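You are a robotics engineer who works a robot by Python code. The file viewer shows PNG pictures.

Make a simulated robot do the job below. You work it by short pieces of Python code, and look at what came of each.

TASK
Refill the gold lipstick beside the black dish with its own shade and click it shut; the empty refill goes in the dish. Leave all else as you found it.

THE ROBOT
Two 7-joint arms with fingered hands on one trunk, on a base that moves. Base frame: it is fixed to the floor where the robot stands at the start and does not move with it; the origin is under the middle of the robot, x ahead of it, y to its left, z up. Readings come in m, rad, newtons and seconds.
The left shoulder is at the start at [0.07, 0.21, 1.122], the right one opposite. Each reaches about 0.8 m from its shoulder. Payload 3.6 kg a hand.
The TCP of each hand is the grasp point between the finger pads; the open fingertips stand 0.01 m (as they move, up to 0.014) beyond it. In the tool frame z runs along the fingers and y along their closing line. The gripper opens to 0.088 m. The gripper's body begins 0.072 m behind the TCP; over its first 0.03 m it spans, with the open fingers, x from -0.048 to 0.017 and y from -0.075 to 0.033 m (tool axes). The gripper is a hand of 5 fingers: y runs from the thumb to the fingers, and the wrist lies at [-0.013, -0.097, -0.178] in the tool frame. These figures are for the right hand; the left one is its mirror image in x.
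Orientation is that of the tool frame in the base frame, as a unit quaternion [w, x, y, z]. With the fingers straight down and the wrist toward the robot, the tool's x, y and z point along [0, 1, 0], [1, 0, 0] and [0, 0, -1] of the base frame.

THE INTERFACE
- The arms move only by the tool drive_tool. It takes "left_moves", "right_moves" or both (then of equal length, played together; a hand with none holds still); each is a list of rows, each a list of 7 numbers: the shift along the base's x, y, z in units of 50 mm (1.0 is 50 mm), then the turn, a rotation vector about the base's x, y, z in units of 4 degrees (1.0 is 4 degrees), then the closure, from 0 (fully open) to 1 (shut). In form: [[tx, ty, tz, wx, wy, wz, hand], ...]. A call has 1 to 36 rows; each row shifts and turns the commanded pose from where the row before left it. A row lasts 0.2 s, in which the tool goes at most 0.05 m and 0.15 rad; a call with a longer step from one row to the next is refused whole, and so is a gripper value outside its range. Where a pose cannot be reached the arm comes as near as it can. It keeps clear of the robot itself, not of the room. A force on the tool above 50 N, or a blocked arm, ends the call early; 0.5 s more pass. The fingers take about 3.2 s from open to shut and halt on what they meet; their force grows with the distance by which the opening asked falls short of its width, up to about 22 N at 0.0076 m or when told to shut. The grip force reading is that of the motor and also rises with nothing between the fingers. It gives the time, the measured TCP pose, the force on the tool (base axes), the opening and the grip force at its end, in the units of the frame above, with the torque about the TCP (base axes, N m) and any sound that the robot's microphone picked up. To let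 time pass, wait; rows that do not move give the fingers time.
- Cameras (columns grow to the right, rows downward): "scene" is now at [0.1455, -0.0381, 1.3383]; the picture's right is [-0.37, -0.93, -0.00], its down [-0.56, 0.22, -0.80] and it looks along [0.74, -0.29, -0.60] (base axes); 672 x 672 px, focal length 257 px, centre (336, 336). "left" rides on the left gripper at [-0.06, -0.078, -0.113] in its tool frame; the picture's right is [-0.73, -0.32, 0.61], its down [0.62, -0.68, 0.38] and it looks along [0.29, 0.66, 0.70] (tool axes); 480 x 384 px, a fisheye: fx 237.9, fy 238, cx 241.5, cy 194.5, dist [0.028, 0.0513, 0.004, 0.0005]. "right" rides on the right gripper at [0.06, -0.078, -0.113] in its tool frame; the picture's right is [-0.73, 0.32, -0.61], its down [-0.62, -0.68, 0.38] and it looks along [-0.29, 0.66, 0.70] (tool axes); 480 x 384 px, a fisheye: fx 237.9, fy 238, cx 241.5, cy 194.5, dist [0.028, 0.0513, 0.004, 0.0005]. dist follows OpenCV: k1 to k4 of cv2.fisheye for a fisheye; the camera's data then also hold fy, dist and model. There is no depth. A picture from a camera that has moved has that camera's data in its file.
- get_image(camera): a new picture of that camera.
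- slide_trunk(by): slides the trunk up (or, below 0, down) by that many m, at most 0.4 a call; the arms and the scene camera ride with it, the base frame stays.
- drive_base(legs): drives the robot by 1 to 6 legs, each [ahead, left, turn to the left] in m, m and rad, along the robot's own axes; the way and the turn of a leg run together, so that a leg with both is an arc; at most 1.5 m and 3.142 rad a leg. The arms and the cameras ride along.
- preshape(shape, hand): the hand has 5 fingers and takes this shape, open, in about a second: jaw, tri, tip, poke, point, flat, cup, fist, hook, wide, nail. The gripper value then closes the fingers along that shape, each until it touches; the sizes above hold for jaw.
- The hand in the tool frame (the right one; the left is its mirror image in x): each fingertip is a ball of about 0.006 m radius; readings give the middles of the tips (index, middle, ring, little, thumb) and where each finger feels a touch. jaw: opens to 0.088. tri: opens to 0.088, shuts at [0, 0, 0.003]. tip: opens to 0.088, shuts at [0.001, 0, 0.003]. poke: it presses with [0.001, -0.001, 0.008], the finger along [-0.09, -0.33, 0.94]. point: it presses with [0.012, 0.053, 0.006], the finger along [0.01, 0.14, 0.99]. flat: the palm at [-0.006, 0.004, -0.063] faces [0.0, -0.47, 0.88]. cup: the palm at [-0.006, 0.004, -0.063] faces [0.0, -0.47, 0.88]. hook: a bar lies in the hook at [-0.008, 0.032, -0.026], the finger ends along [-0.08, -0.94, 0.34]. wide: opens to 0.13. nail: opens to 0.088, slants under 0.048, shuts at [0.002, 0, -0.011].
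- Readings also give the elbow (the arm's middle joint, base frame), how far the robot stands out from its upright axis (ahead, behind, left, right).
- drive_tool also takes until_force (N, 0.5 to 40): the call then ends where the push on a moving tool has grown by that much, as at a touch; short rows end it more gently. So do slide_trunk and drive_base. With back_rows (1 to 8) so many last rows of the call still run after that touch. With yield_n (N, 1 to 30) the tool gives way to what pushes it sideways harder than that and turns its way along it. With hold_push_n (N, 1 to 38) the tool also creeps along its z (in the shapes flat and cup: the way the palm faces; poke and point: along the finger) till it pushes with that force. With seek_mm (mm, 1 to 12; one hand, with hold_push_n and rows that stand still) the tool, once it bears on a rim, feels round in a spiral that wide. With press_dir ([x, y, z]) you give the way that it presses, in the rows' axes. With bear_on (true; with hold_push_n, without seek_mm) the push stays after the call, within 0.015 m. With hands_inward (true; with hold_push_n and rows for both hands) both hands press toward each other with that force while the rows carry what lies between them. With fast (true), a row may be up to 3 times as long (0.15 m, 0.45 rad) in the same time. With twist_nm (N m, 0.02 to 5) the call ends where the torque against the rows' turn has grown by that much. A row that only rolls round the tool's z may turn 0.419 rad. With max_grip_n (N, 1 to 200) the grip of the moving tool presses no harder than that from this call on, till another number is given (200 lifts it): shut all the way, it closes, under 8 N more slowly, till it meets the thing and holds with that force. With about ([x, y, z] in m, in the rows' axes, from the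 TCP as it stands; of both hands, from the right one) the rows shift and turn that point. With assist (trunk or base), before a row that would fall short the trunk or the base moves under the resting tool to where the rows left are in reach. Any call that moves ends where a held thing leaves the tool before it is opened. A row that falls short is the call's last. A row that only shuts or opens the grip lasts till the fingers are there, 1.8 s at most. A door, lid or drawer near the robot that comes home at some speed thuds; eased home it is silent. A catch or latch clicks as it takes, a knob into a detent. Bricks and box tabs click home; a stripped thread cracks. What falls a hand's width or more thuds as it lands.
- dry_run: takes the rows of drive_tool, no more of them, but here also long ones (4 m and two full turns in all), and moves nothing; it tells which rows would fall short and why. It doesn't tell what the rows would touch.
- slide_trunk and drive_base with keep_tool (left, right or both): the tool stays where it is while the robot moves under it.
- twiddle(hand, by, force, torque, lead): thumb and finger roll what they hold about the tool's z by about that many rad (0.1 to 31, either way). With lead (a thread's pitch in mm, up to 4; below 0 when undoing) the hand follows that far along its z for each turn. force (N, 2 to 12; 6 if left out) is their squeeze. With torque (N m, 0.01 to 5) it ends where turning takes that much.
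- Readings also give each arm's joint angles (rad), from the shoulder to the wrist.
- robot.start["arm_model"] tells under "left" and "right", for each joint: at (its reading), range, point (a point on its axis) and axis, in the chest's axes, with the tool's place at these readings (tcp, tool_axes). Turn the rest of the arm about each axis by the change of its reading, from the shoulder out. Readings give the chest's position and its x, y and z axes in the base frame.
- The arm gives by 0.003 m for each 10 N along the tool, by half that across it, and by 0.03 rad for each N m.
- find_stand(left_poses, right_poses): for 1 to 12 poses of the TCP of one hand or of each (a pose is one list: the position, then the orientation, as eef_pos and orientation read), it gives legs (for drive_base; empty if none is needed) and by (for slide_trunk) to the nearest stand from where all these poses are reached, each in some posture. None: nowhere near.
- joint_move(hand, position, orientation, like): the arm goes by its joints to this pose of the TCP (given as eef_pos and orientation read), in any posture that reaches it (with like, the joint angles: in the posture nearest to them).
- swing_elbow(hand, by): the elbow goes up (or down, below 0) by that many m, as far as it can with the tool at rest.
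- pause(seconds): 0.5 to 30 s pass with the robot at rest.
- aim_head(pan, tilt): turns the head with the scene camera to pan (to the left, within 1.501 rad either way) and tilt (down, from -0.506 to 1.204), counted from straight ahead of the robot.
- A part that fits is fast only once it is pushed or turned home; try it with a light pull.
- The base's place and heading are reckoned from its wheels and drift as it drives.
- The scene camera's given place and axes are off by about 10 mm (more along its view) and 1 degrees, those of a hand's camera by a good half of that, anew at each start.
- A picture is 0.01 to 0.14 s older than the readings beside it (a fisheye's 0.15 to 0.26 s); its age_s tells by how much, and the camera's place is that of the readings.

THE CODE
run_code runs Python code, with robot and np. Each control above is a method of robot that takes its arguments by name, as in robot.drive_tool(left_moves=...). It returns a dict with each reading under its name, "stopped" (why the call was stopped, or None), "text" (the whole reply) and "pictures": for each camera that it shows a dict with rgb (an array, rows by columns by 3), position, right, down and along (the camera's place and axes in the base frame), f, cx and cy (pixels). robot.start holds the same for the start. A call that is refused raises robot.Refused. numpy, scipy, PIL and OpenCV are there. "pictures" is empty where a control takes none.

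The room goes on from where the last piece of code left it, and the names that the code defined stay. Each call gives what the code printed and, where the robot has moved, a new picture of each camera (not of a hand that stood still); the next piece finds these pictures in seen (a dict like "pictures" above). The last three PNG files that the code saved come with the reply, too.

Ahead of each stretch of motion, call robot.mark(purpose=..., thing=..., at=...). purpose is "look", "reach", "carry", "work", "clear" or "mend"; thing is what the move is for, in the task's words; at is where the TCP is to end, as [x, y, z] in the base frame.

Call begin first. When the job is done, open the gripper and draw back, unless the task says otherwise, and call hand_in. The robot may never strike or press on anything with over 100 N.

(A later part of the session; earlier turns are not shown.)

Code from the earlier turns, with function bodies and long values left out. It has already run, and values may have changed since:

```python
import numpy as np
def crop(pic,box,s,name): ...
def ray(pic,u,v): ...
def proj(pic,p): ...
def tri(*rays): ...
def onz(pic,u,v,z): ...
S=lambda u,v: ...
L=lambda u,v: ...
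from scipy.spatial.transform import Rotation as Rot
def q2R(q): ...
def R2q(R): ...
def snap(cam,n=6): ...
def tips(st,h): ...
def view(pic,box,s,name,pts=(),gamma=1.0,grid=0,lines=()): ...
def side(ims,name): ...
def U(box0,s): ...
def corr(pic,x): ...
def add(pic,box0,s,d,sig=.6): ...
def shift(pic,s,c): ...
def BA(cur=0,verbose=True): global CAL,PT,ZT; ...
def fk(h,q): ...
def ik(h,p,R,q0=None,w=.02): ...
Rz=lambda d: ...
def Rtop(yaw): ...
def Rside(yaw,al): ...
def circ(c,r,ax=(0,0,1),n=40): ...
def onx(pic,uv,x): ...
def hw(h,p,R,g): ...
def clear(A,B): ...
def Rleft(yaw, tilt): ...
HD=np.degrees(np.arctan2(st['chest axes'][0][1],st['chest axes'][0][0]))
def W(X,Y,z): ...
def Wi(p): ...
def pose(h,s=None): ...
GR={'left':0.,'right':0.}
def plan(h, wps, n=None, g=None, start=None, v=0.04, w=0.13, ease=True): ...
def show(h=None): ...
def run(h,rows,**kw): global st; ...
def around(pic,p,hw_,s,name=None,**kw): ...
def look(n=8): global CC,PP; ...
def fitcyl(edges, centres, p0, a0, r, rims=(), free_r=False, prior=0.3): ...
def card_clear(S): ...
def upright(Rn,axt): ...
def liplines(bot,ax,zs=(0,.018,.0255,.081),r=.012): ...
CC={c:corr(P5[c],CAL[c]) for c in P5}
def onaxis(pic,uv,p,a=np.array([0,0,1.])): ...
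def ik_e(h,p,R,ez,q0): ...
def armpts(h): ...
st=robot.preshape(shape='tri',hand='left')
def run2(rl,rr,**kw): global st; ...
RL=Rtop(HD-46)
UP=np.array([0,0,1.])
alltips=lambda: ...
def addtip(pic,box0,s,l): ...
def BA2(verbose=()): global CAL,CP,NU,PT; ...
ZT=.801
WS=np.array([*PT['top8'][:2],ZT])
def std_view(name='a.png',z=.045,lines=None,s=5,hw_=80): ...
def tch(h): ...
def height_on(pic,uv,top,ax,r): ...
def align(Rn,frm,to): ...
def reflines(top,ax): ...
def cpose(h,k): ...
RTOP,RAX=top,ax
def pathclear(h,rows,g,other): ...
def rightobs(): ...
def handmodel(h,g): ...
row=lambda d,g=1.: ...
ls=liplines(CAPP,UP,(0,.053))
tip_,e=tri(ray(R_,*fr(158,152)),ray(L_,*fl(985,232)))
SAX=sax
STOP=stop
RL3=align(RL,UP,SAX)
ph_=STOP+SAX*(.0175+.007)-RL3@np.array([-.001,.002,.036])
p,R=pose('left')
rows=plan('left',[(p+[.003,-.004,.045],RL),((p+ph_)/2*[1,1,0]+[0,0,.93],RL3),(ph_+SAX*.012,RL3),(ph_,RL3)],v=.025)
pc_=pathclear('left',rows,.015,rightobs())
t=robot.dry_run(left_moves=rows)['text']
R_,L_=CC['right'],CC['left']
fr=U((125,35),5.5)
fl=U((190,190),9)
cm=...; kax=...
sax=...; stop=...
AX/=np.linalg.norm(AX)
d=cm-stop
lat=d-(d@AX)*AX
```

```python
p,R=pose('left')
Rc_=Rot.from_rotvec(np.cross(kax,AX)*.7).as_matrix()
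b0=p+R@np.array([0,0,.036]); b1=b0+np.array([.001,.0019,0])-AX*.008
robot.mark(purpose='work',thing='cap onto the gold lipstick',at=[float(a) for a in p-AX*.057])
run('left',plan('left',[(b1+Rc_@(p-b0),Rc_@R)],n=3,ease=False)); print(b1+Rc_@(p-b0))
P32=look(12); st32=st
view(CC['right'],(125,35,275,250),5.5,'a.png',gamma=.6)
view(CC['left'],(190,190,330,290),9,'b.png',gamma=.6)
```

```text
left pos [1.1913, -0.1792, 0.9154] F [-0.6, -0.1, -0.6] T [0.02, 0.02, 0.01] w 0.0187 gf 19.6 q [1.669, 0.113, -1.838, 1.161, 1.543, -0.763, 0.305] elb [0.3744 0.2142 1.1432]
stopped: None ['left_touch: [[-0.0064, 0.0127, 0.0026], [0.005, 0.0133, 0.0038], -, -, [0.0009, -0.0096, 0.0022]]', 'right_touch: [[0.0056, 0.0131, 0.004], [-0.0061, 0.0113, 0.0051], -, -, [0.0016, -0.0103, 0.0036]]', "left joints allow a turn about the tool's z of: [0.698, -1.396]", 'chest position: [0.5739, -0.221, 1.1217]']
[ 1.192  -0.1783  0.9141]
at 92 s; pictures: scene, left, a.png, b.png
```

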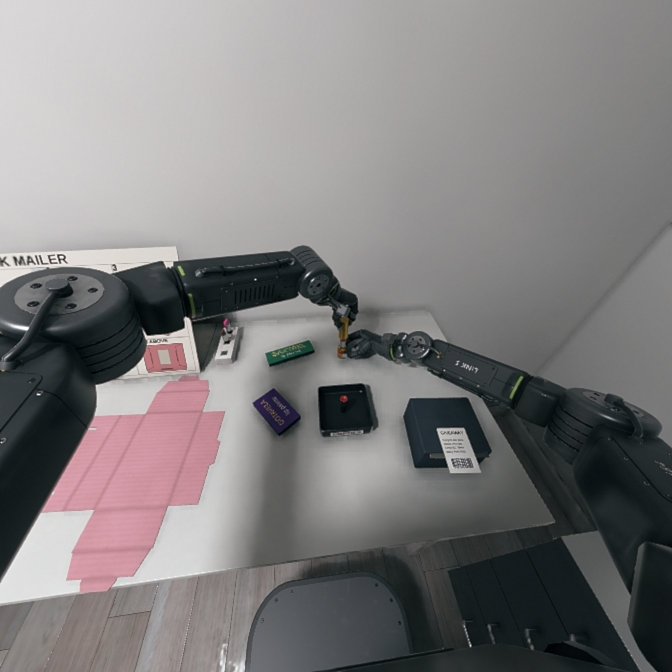

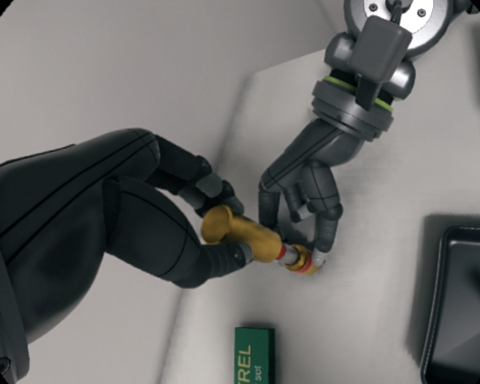

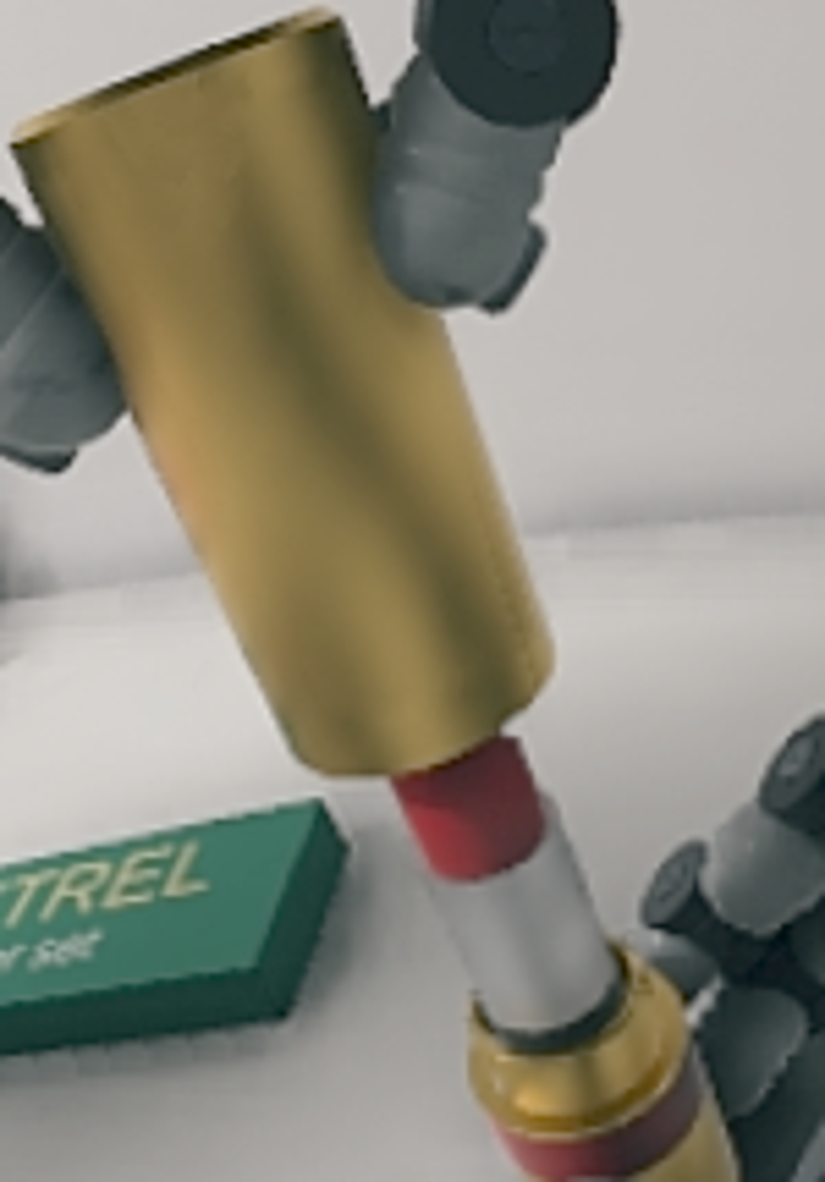

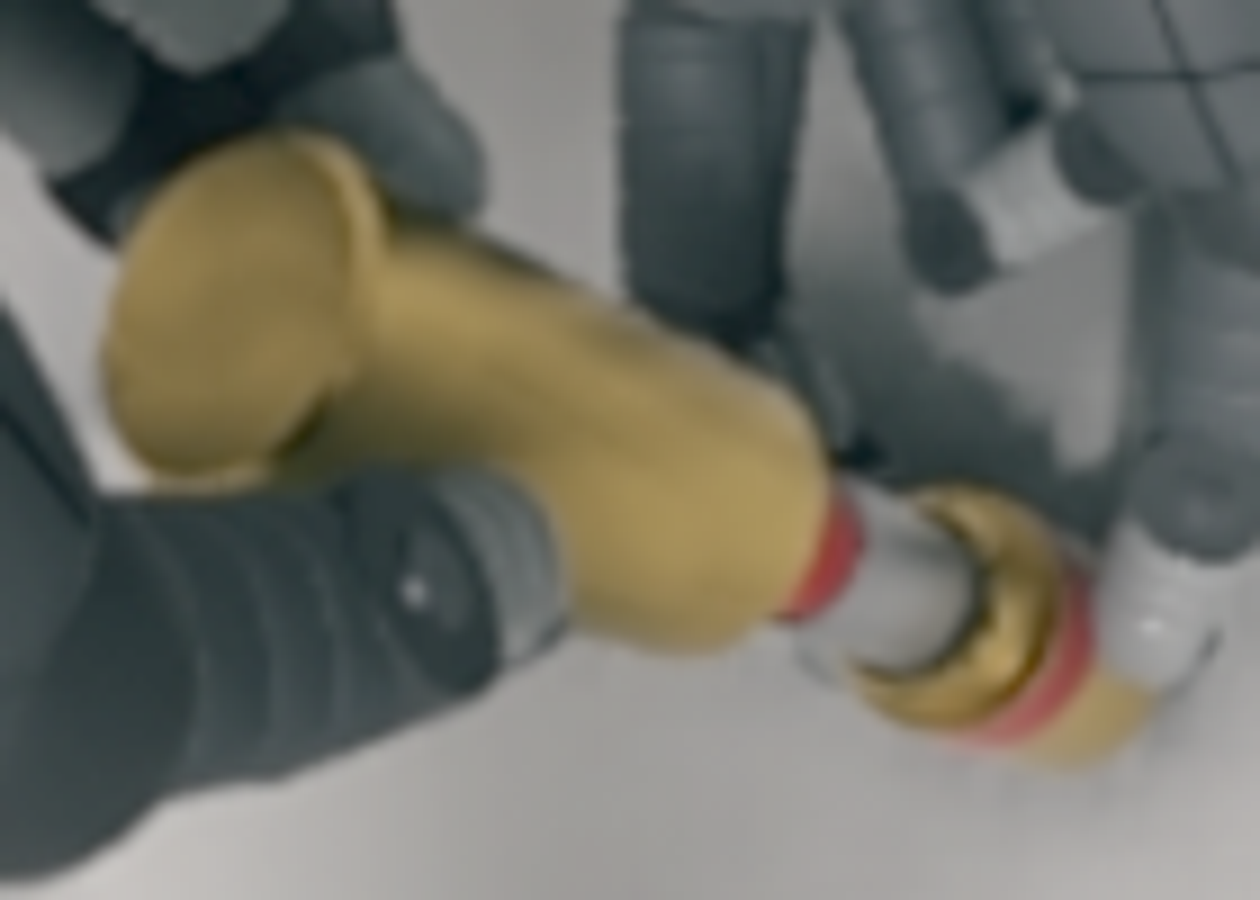

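```python
R_,L_=CC['right'],CC['left']
cm,kax,rr=fitcyl([(R_,fr(35,205)),(R_,fr(135,425)),(R_,fr(210,580)),(R_,fr(285,740)),(R_,fr(362,75)),(R_,fr(445,325)),(R_,fr(502,490)),(R_,fr(549,635)),(L_,fl(550,275)),(L_,fl(650,322)),(L_,fl(750,366)),(L_,fl(590,630)),(L_,fl(630,644))],[(L_,fl(247,310),.0515),(R_,fr(175,72),.0515)],STOP+SAX*.018,SAX,.012,
   rims=[(R_,fr(*uv),0,None) for uv in[(315,770),(370,778),(440,763),(505,725),(547,682)]]+[(L_,fl(*uv),0,None) for uv in[(700,654),(755,630),(810,565),(833,490),(815,425)]],free_r=True)
stop,sax,rr=fitcyl([(R_,fr(418,870)),(R_,fr(470,980)),(R_,fr(557,808)),(R_,fr(607,930)),(L_,fl(860,480)),(L_,fl(900,500)),(L_,fl(808,645)),(L_,fl(845,660)),
   (R_,fr(520,1180),.012),(R_,fr(738,1165),.012),(R_,fr(698,1050),.012),(R_,fr(485,1112),.012),(L_,fl(1050,768),.012),(L_,fl(955,742),.012),(L_,fl(1070,535),.012)],[],STOP,UP,.007,
   rims=[(R_,fr(*uv),0,.006) for uv in[(450,882),(495,871),(537,843)]]+[(L_,fl(*uv),0,.006) for uv in[(855,570),(820,615),(860,530)]],free_r=True)
d=cm-stop; lat=d-(d@AX)*AX; print('gap',d@AX,'lateral',lat,'angle',np.degrees(np.cross(kax,AX)))
assert np.linalg.norm(lat)<.002
rows=[row(-lat*.8-AX*.002)]+[row(-AX*.004)]*8+[row(-AX*.002)]
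run('left',rows,until_force=2.5)
P33=look(12); st33=st
view(CC['right'],(150,100,280,280),6.5,'a.png',gamma=.6)
view(CC['left'],(190,190,330,290),9,'b.png',gamma=.6)
```

```text
p [ 1.1934 -0.1804  0.8777] axis [ 0.008  -0.0428  0.9991] tilt 2.5 r 0.0118 sd [0.0002 0.0002 0.0001 0.0058 0.0055 0.0001] 
 res [-0.2 -0.3 -0.6 -0.2  0.4  0.3  0.6  0.3 -1.7 -1.   0.  -0.2 -0.1 -2.7
 -1.7 -0.1  1.7  1.   0.8  0.3  0.6 -0.  -0.7 -1.1 -1.4 -1.9 -1. ]
p [ 1.1936 -0.18    0.8613] axis [-0.0002 -0.0315  0.9995] tilt 1.8 r 0.0072 sd [0.0002 0.0002 0.0003 0.0067 0.0073 0.0001] 
 res [-1.  -0.6  0.   0.5  0.4  0.4  0.3  0.6  0.3 -0.3 -0.1 -0.3 -0.3 -0.2
 -0.4  0.1  0.9  0.4 -1.2 -1.3 -1. ]
gap 0.016437258430483343 lateral [-0.0002  0.0001  0.    ] angle [-0.456  -0.4928 -0.0174]
left pos [1.1921, -0.1804, 0.8772] F [0.7, 1.0, -0.6] T [0.0, 0.04, 0.03] w 0.0184 gf 19.8 q [1.6, 0.099, -1.857, 1.134, 1.491, -0.714, 0.316] elb [0.3758 0.2119 1.1241]
stopped: None ['left_touch: [[-0.0068, 0.0134, 0.003], [0.0056, 0.0134, 0.0045], -, -, [0.0002, -0.0086, 0.0021]]', 'right_touch: [[0.0068, 0.0134, 0.0029], [-0.0061, 0.0121, 0.0053], -, -, [0.0004, -0.0099, 0.003]]', "left joints allow a turn about the tool's z of: [0.698, -1.396]", 'chest position: [0.5739, -0.221, 1.1217]']
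at 94 s; pictures: scene, left, a.png, b.png
```

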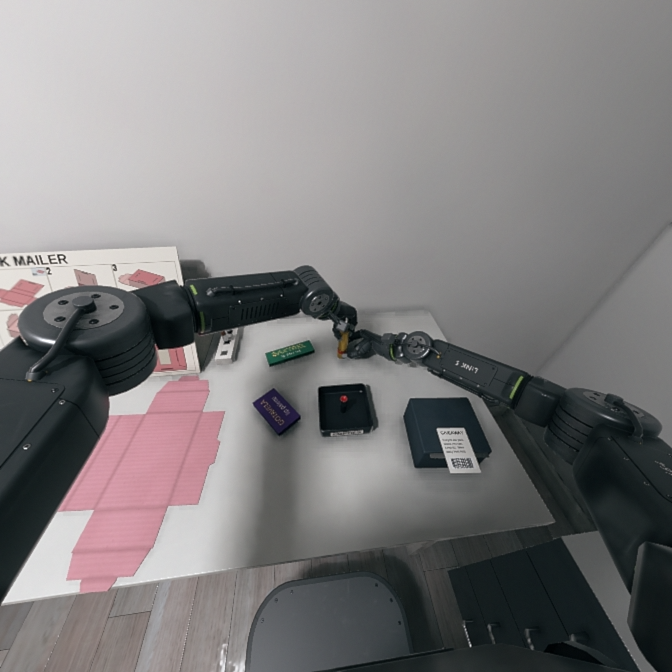

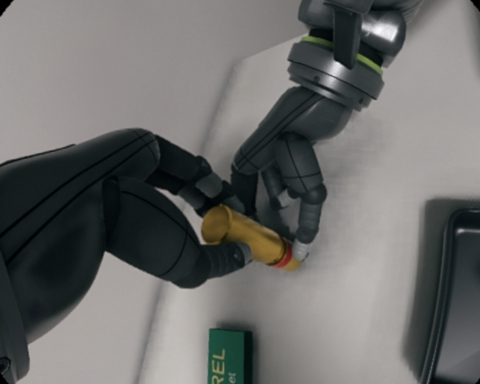

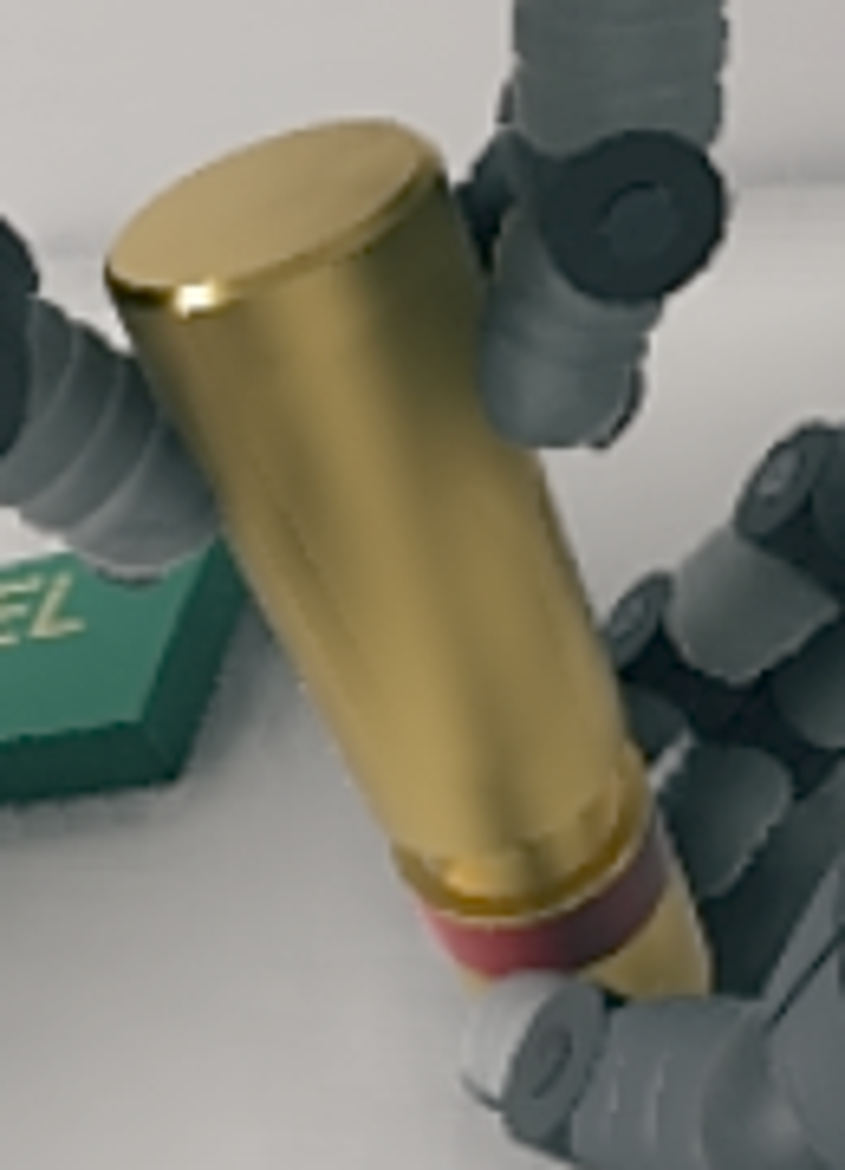

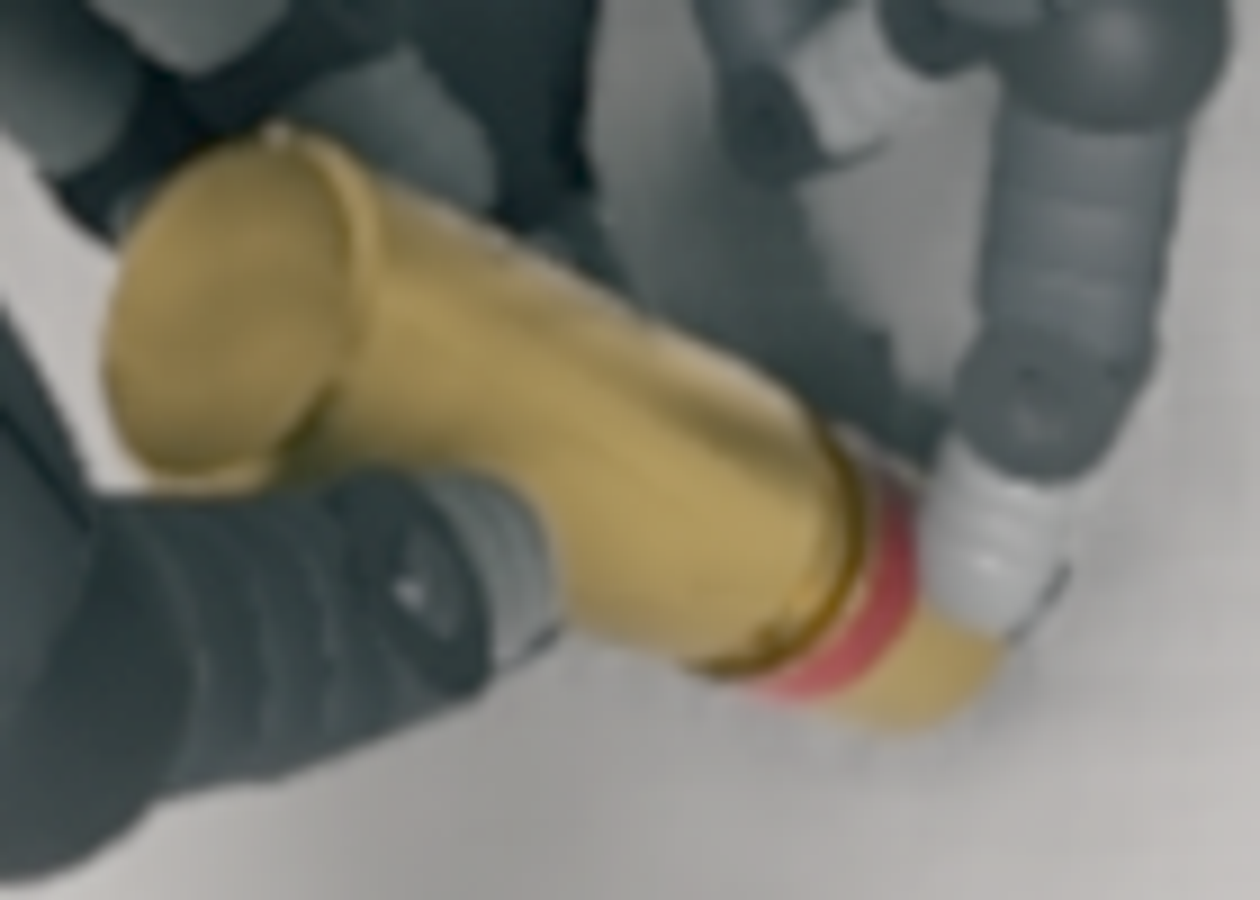

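```python
run('left',[row(-AX*.0015)]*9,until_force=3.5)
P34=look(12); st34=st
side([view(CC['right'],(150,110,280,280),6,None,gamma=.6),view(CC['left'],(190,190,330,290),7,None,gamma=.6)],'a.png')
```

```text
left pos [1.1923, -0.1771, 0.8698] F [-0.4, -0.5, 1.0] T [0.02, -0.05, 0.02] w 0.0184 gf 19.8 q [1.587, 0.103, -1.859, 1.133, 1.477, -0.705, 0.318] elb [0.3779 0.215  1.1205]
stopped: stopped in row 9 (left hand): the force on the tool changed by as much as was asked; the commanded pose now lies on the row's line, as far along as the tool got ['left_touch: [[-0.0064, 0.0134, 0.0027], [0.0047, 0.0128, 0.0039], -, -, [-0.0003, -0.0088, 0.0018]]', 'right_touch: [[0.0057, 0.0132, 0.0027], [-0.0058, 0.0116, 0.0035], -, -, [0.0014, -0.0092, 0.0032]]', "left joints allow a turn about the tool's z of: [0.698, -1.396]", 'chest position: [0.5737, -0.221, 1.1217]', "stopped in row 9 (left hand): the force on the tool changed by as much as was asked; the commanded pose now lies on the row's line, as far along as the tool got"]
at 96 s; pictures: scene, left, a.png
```

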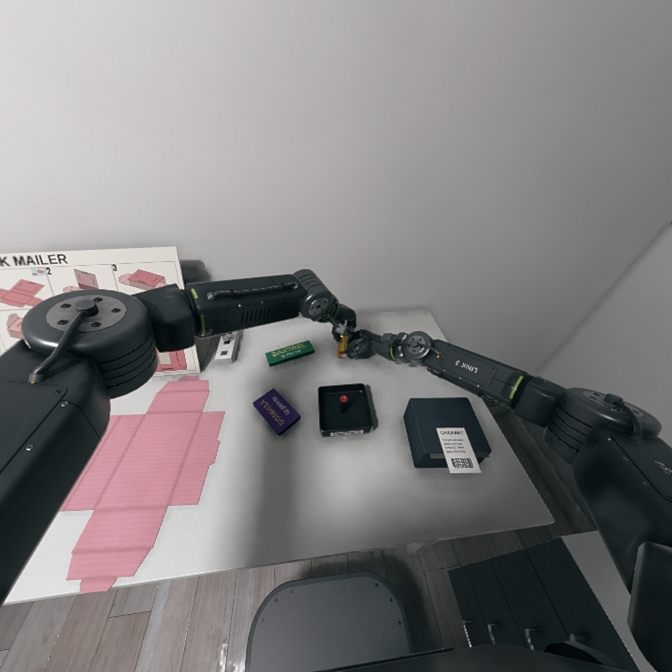

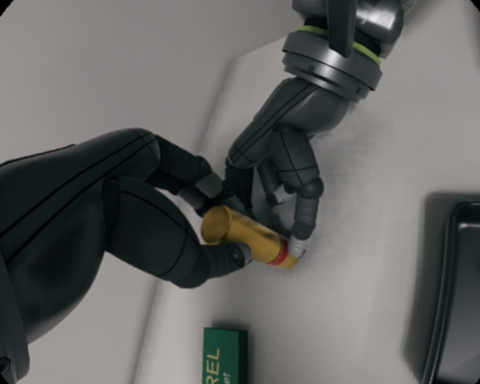

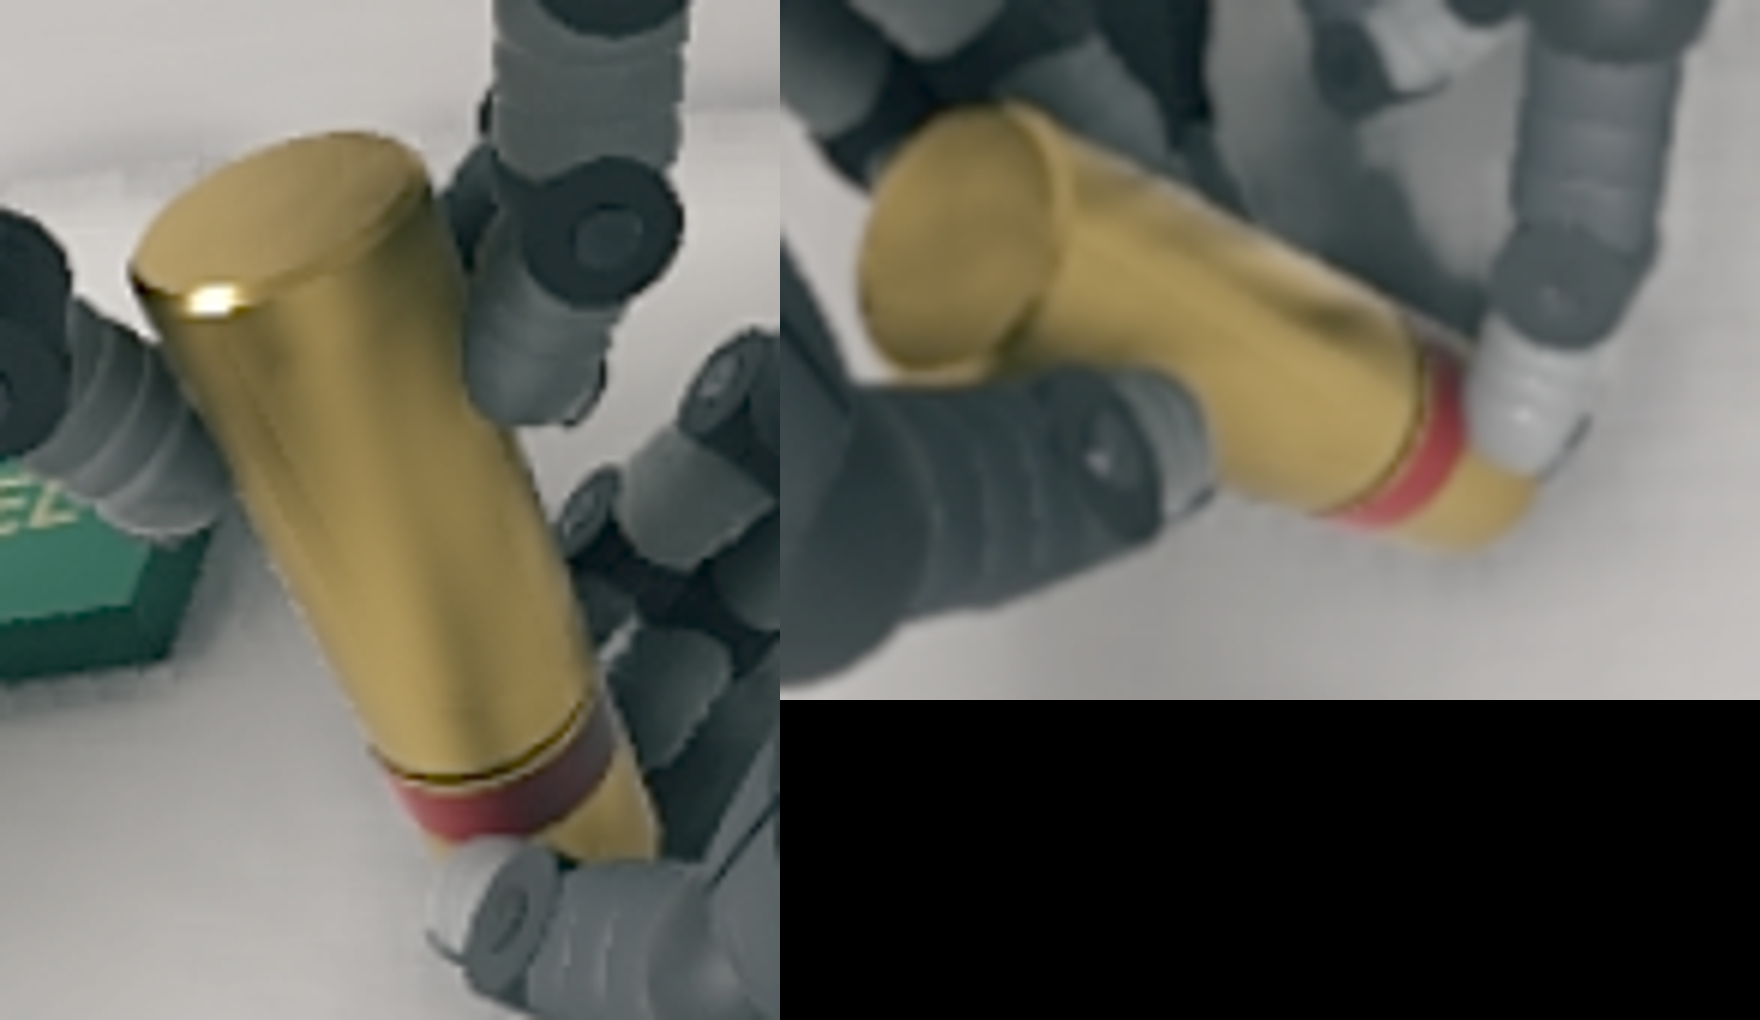

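```python
run('left',[row([0,0,-.0015])]*10,until_force=13)
P35=look(12); st35=st; show('right')
side([view(CC['right'],(150,110,280,280),6,None,gamma=.6),view(CC['left'],(190,190,330,290),7,None,gamma=.6)],'a.png')
```

```text
left pos [1.1925, -0.1775, 0.8691] F [-0.6, 0.5, 5.0] T [0.0, 0.01, -0.04] w 0.0189 gf 20.0 q [1.58, 0.103, -1.854, 1.129, 1.468, -0.7, 0.319] elb [0.3745 0.2129 1.1175]
stopped: stopped in row 8 (left hand): the force on the tool changed by as much as was asked; the commanded pose now lies on the row's line, as far along as the tool got ['left_touch: [[-0.005, 0.0131, 0.0035], [0.0057, 0.0131, 0.003], -, -, [-0.0002, -0.0085, 0.0018]]', 'right_touch: [[0.0057, 0.0133, 0.002], [-0.0046, 0.0128, 0.0056], -, -, [0.0012, -0.0106, 0.0022]]', "left joints allow a turn about the tool's z of: [0.698, -1.396]", 'chest position: [0.5734, -0.2211, 1.1216]', 'heard: snap', "stopped in row 8 (left hand): the force on the tool changed by as much as was asked; the commanded pose now lies on the row's line, as far along as the tool got"]
right pos [1.1933, -0.1839, 0.8169] F [-0.1, -1.6, -0.2] T [-0.05, 0.01, 0.01] w 0.02 gf 16.0 q [0.97, 0.707, -1.309, 1.323, -1.119, 0.333, -2.901] elb [ 0.28   -0.3897  0.9873]
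stopped: stopped in row 8 (left hand): the force on the tool changed by as much as was asked; the commanded pose now lies on the row's line, as far along as the tool got ['left_touch: [[-0.005, 0.0131, 0.0035], [0.0057, 0.0131, 0.003], -, -, [-0.0002, -0.0085, 0.0018]]', 'right_touch: [[0.0057, 0.0133, 0.002], [-0.0046, 0.0128, 0.0056], -, -, [0.0012, -0.0106, 0.0022]]', "left joints allow a turn about the tool's z of: [0.698, -1.396]", 'chest position: [0.5734, -0.2211, 1.1216]', 'heard: snap', "stopped in row 8 (left hand): the force on the tool changed by as much as was asked; the commanded pose now lies on the row's line, as far along as the tool got"]
at 98 s; pictures: scene, a.png
```

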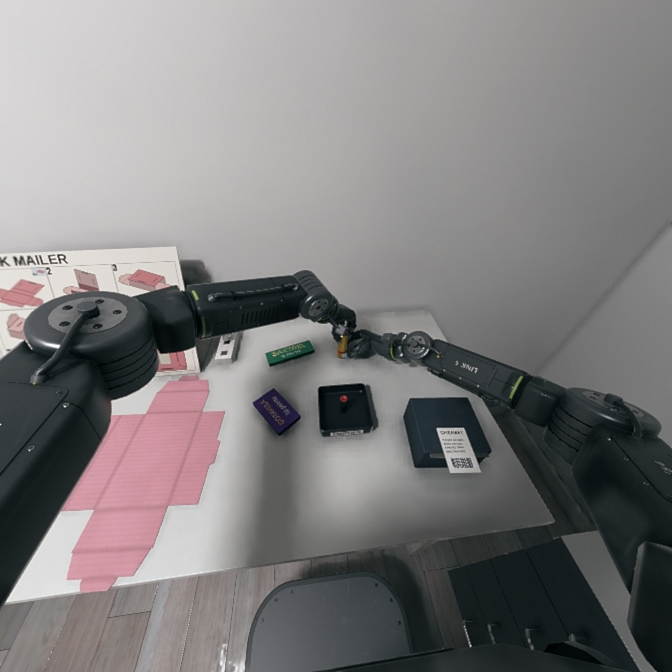

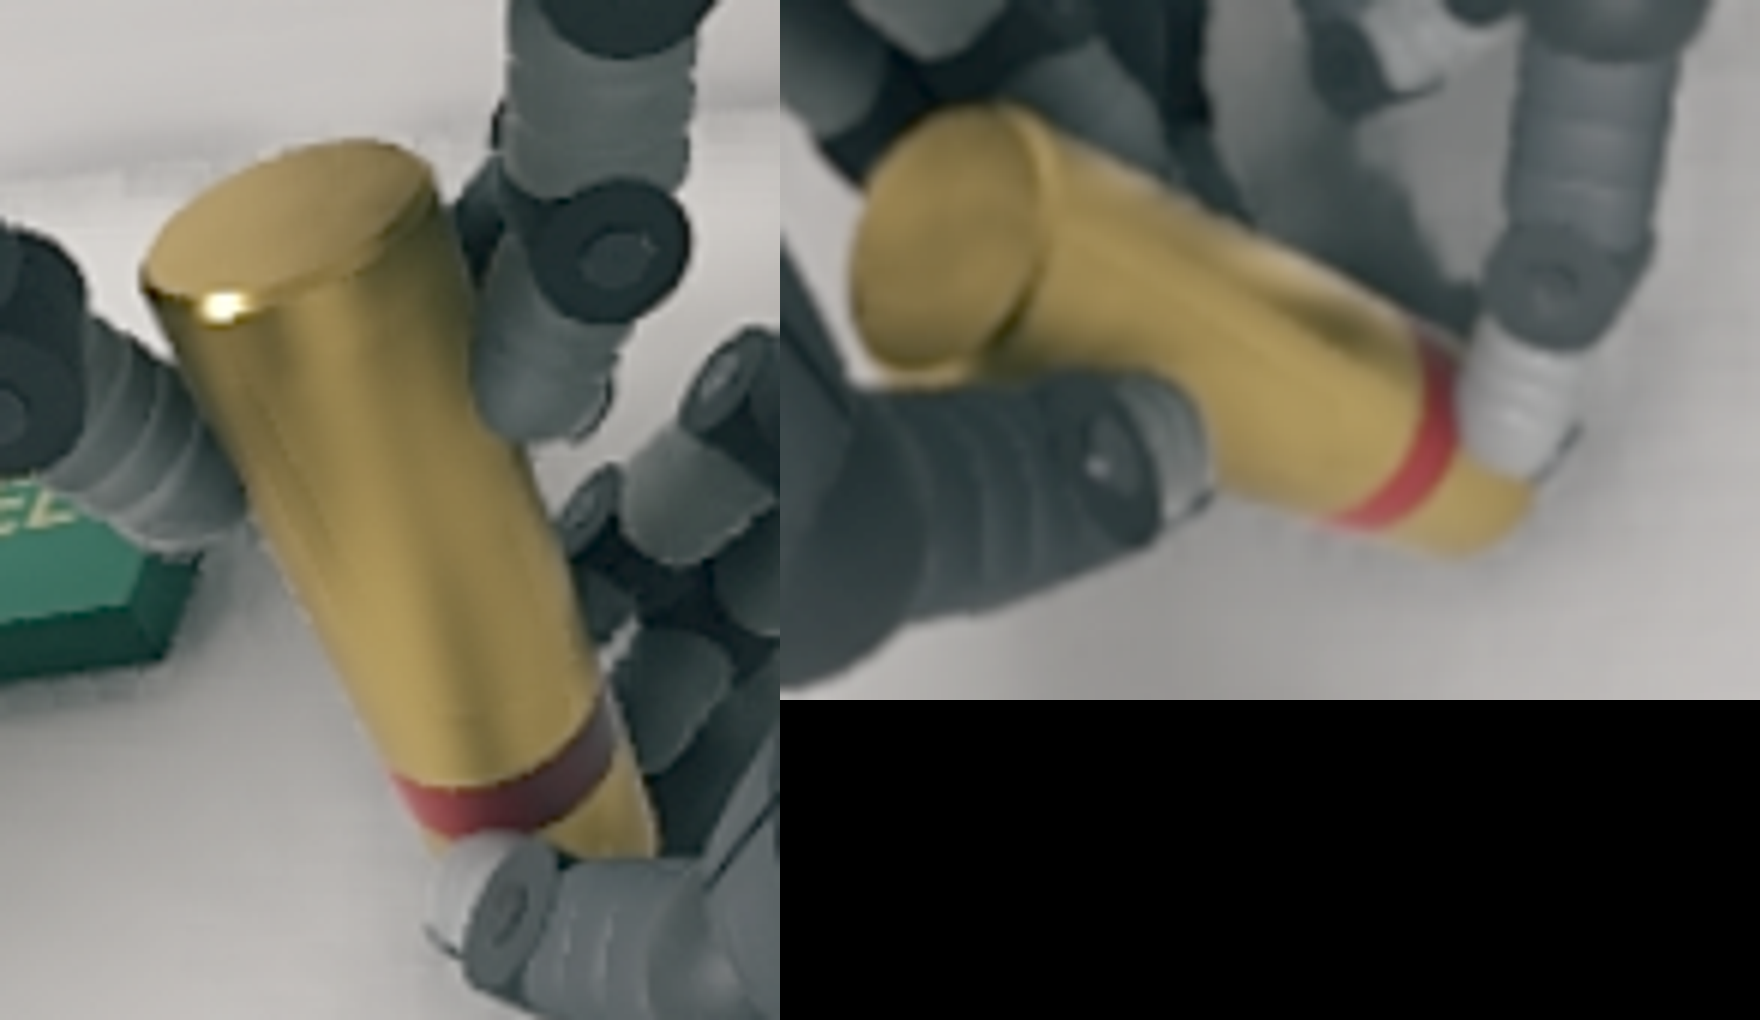

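```python
robot.mark(purpose='work',thing='cap of the gold lipstick, light pull to check',at=[float(a) for a in pose('left')[0]+[0,0,.004]])
run('left',[row([0,0,.0015])]*4+[row([0,0,0])]*3)
P36=look(12); st36=st
side([view(CC['right'],(150,110,280,280),6,None,gamma=.6),view(CC['left'],(190,190,330,290),7,None,gamma=.6)],'a.png')
```

```text
left pos [1.1933, -0.1777, 0.8717] F [0.5, -0.3, -4.8] T [0.02, 0.05, -0.04] w 0.0181 gf 19.8 q [1.583, 0.105, -1.848, 1.133, 1.47, -0.707, 0.316] elb [0.3784 0.2176 1.1192]
stopped: None ['left_mean force: [-0.25, -0.62, -3.88]', 'left_touch: [[-0.0045, 0.0133, 0.0031], [0.0062, 0.0127, 0.0027], -, -, [-0.0006, -0.0087, 0.0025]]', 'right_mean force: [-0.07, 0.58, 2.91]', 'right_touch: [[0.0062, 0.0132, 0.0019], [-0.0048, 0.0123, 0.0067], -, -, [0.0021, -0.0104, 0.0032]]', "left joints allow a turn about the tool's z of: [0.698, -1.396]", 'chest position: [0.5741, -0.221, 1.1217]']
at 100 s; pictures: scene, a.png
```

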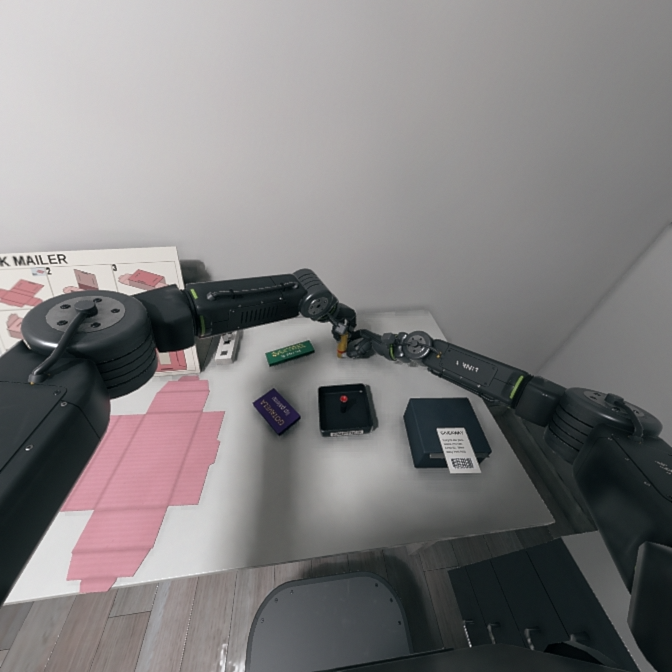

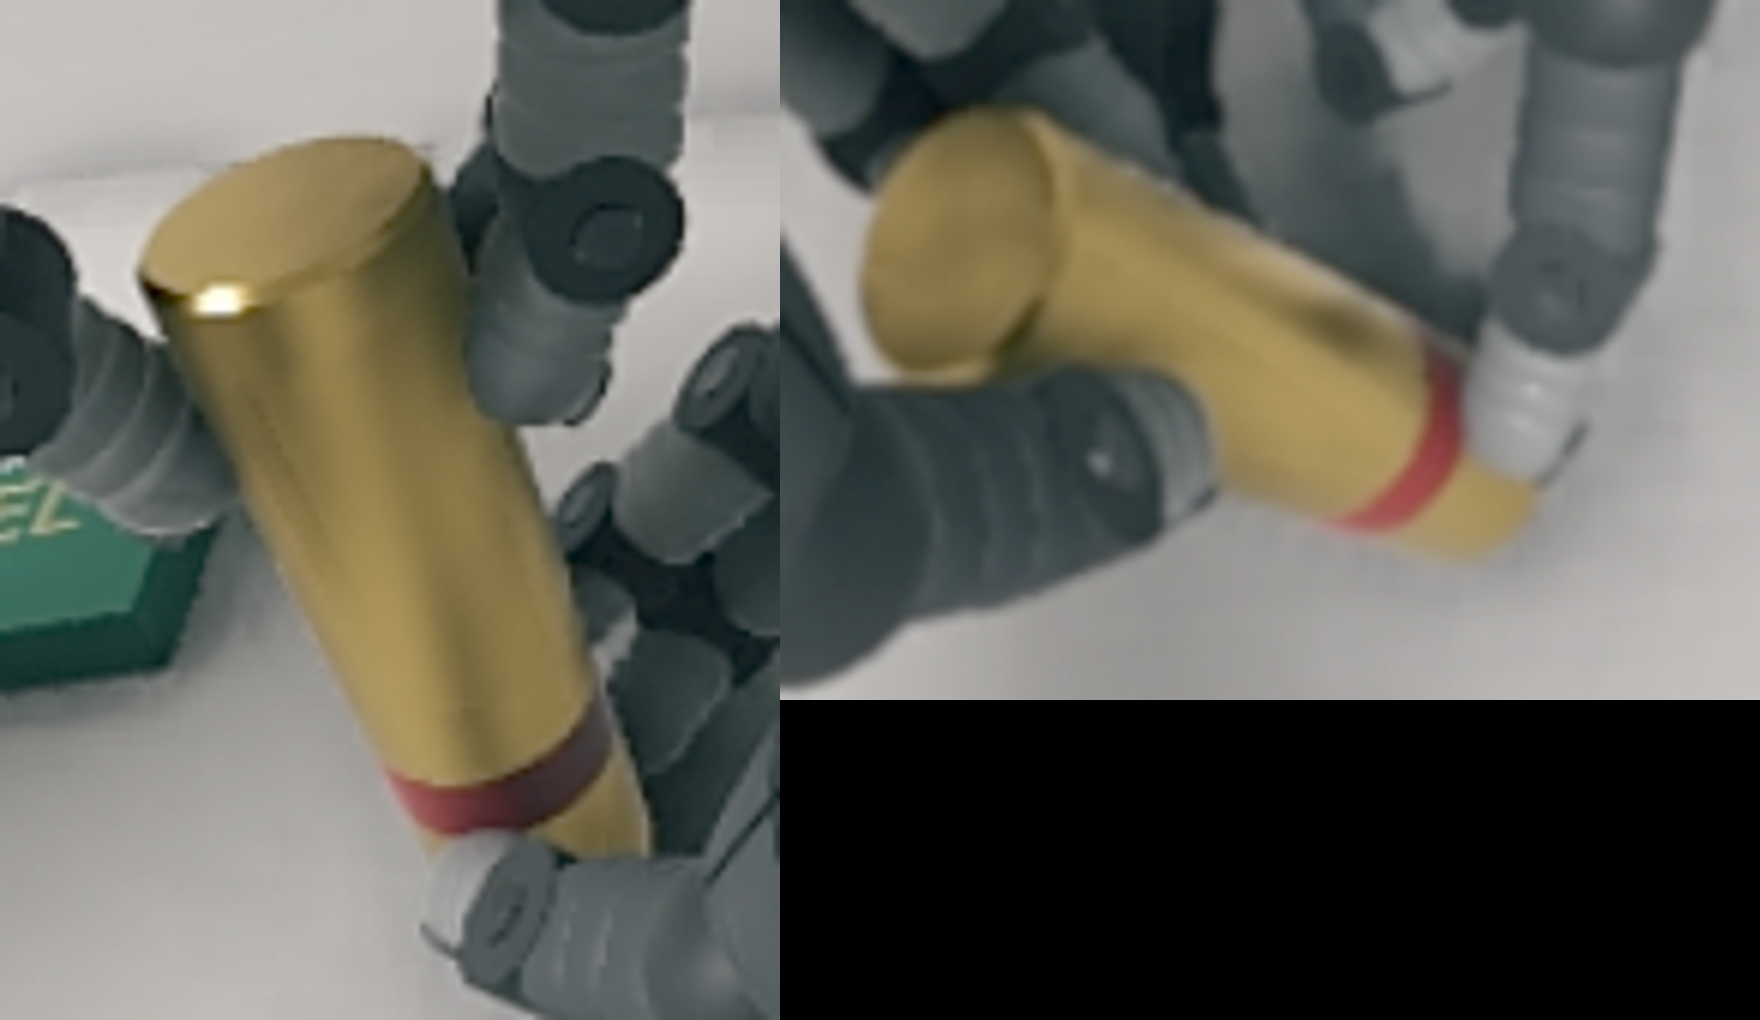

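```python
p,R=pose('left'); rest=W(.52,.04,1.0)
robot.mark(purpose='clear',thing='cap of the gold lipstick',at=[float(a) for a in rest])
rows=[row([0,0,-.002],.85),row([0,0,0],.72),row([0,0,0],.55)]
GR['left']=.55
rows+=plan('left',[(p+[0,0,.04],R,.42),(rest,Rtop(HD-40),.1)],start=(p-[0,0,.002],R),v=.035)
pc_=pathclear('left',rows,.03,rightobs()); print(pc_)
t=robot.dry_run(left_moves=rows)['text']; assert t.startswith('every row') and min(pc_)>5,t
run('left',rows)
P37=look(12); st37=st; show('right')
side([view(CC['right'],(150,110,280,280),6,None,gamma=.6),around(CC['left'],WS+[0,0,.04],45,10,None,gamma=.6)],'a.png')
p,R=pose('right')
for yaw in (58,65,72):
    RB=Rside(HD+yaw,36); pb=np.array([*PT['liptop'][:2],ZT])+[0,0,.0145]-RB@np.array([0,.001,.004])
    rows=plan('right',[(p+[.005,-.005,.045],R),(pb+[0,0,.045],RB),(pb,RB)],v=.03)
    print(yaw,pb,robot.dry_run(right_moves=rows)['text'].split('\n')[0])
```

```text
[8, 8, 8, 13, 25, 41, 62, 84, 95, 120, 145, 159]
left pos [1.0695, -0.0738, 0.9997] F [0.2, -0.5, -0.6] T [-0.01, -0.03, 0.0] w 0.0778 gf 0.1 q [1.92, 0.646, -1.819, 1.89, 1.447, -0.909, 0.653] elb [0.3171 0.3736 1.2073]
stopped: None ['right_touch: [[0.0067, 0.0132, 0.002], [-0.0066, 0.0122, 0.0044], -, -, [0.0012, -0.0097, 0.0016]]', "left joints allow a turn about the tool's z of: [1.396, -2.094]", 'chest position: [0.571, -0.2191, 1.1226]']
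right pos [1.1939, -0.1818, 0.8164] F [0.3, -0.2, 0.5] T [-0.02, 0.01, 0.0] w 0.0199 gf 11.8 q [0.97, 0.707, -1.309, 1.323, -1.117, 0.335, -2.901] elb [ 0.279  -0.3865  0.9871]
stopped: None ['right_touch: [[0.0067, 0.0132, 0.002], [-0.0066, 0.0122, 0.0044], -, -, [0.0012, -0.0097, 0.0016]]', "left joints allow a turn about the tool's z of: [1.396, -2.094]", 'chest position: [0.571, -0.2191, 1.1226]']
box (242, 116, 332, 206) s 10
58 [ 1.3326 -0.3811  0.8179] every row is in reach
65 [ 1.333  -0.3813  0.8179] every row is in reach
72 [ 1.3333 -0.3815  0.8179] right hand would fall short: row 12, 13 (row 12: joint 7 at its end (1 is at the shoulder); short by 0.022 m and 0.0 rad; another posture of the arm reaches the last pose; with assist the robot looks for a place from which the rows are in reach)
at 104 s; pictures: scene, left, a.png
```

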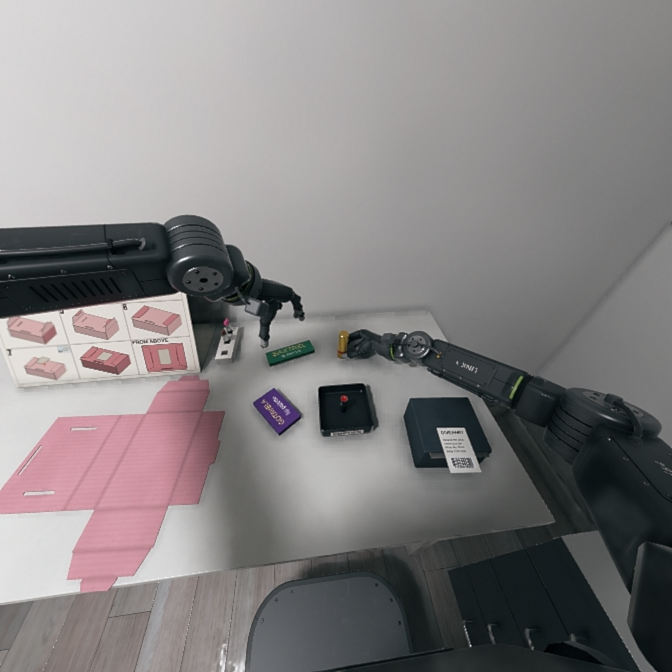

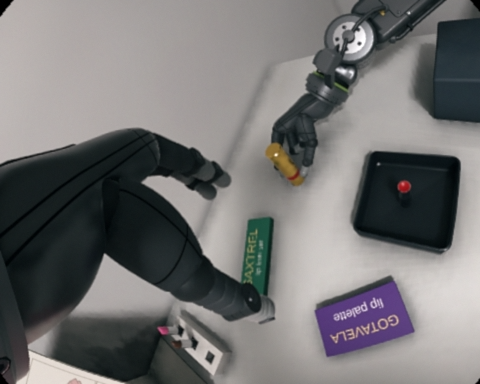

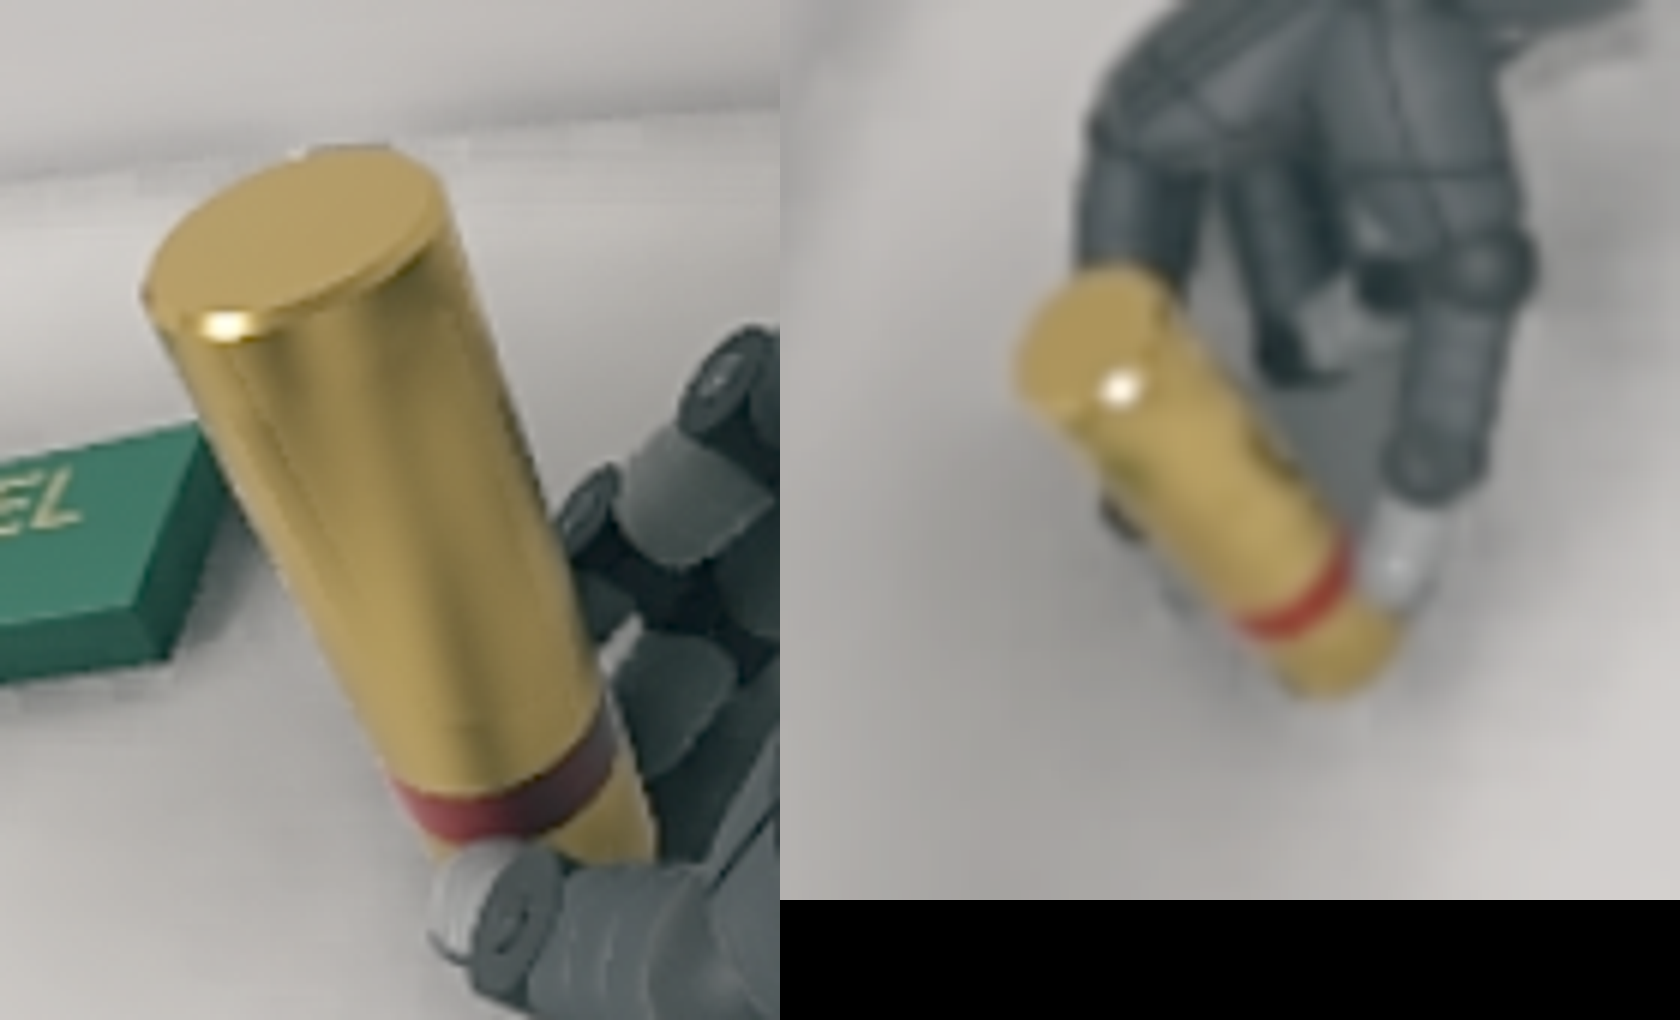

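```python
RB=Rside(HD+62,36.5); HOME=np.array([*PT['liptop'][:2],ZT]); pb=HOME+[0,0,.0145]-RB@np.array([0,.001,.004])
rows=plan('right',[(p+[.008,-.008,.055],R),(pb+[-.005,.008,.055],RB),(pb+[0,0,.011],RB)],v=.03)
t=robot.dry_run(right_moves=rows)['text']; assert t.startswith('every row'),t
robot.mark(purpose='carry',thing='gold lipstick',at=[float(a) for a in pb])
run('right',rows,max_grip_n=12)
P38=look(12); st38=st
ap=armpts('right'); fa=np.linspace(ap[3],ap[5],30)
edge=np.linspace(PT['bxtop2'],PT['bx3_t']+[0,0,.075],20); print('forearm axis to box',np.linalg.norm(edge[:,None]-fa[None],axis=2).min())
side([view(CC['right'],(150,110,280,280),6,None,gamma=.6),around(CC['left'],HOME+[0,0,.05],35,12,None,gamma=.6)],'a.png')
around(CC['scene'],HOME+[0,0,.05],25,16,'b.png',gamma=.6,lines=[[HOME,HOME+[0,0,.11]]])
```

```text
right pos [1.3325, -0.3833, 0.829] F [-0.1, -1.3, 0.3] T [0.02, 0.03, -0.01] w 0.0196 gf 12.1 q [1.052, 0.803, -1.286, 0.955, -1.127, 0.283, -2.742] elb [ 0.2786 -0.4101  1.0158]
stopped: None ['right_touch: [[0.0056, 0.0123, 0.0023], [-0.0063, 0.0117, 0.0057], -, -, [0.0011, -0.0103, 0.0022]]', "right joints allow a turn about the tool's z of: [0.0, 0.0]", 'chest position: [0.5739, -0.2211, 1.1226]']
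forearm axis to box 0.12939099801132223
box (238, 29, 308, 99) s 12
box (389, 288, 439, 338) s 16
at 107 s; pictures: scene, right, a.png, b.png
```

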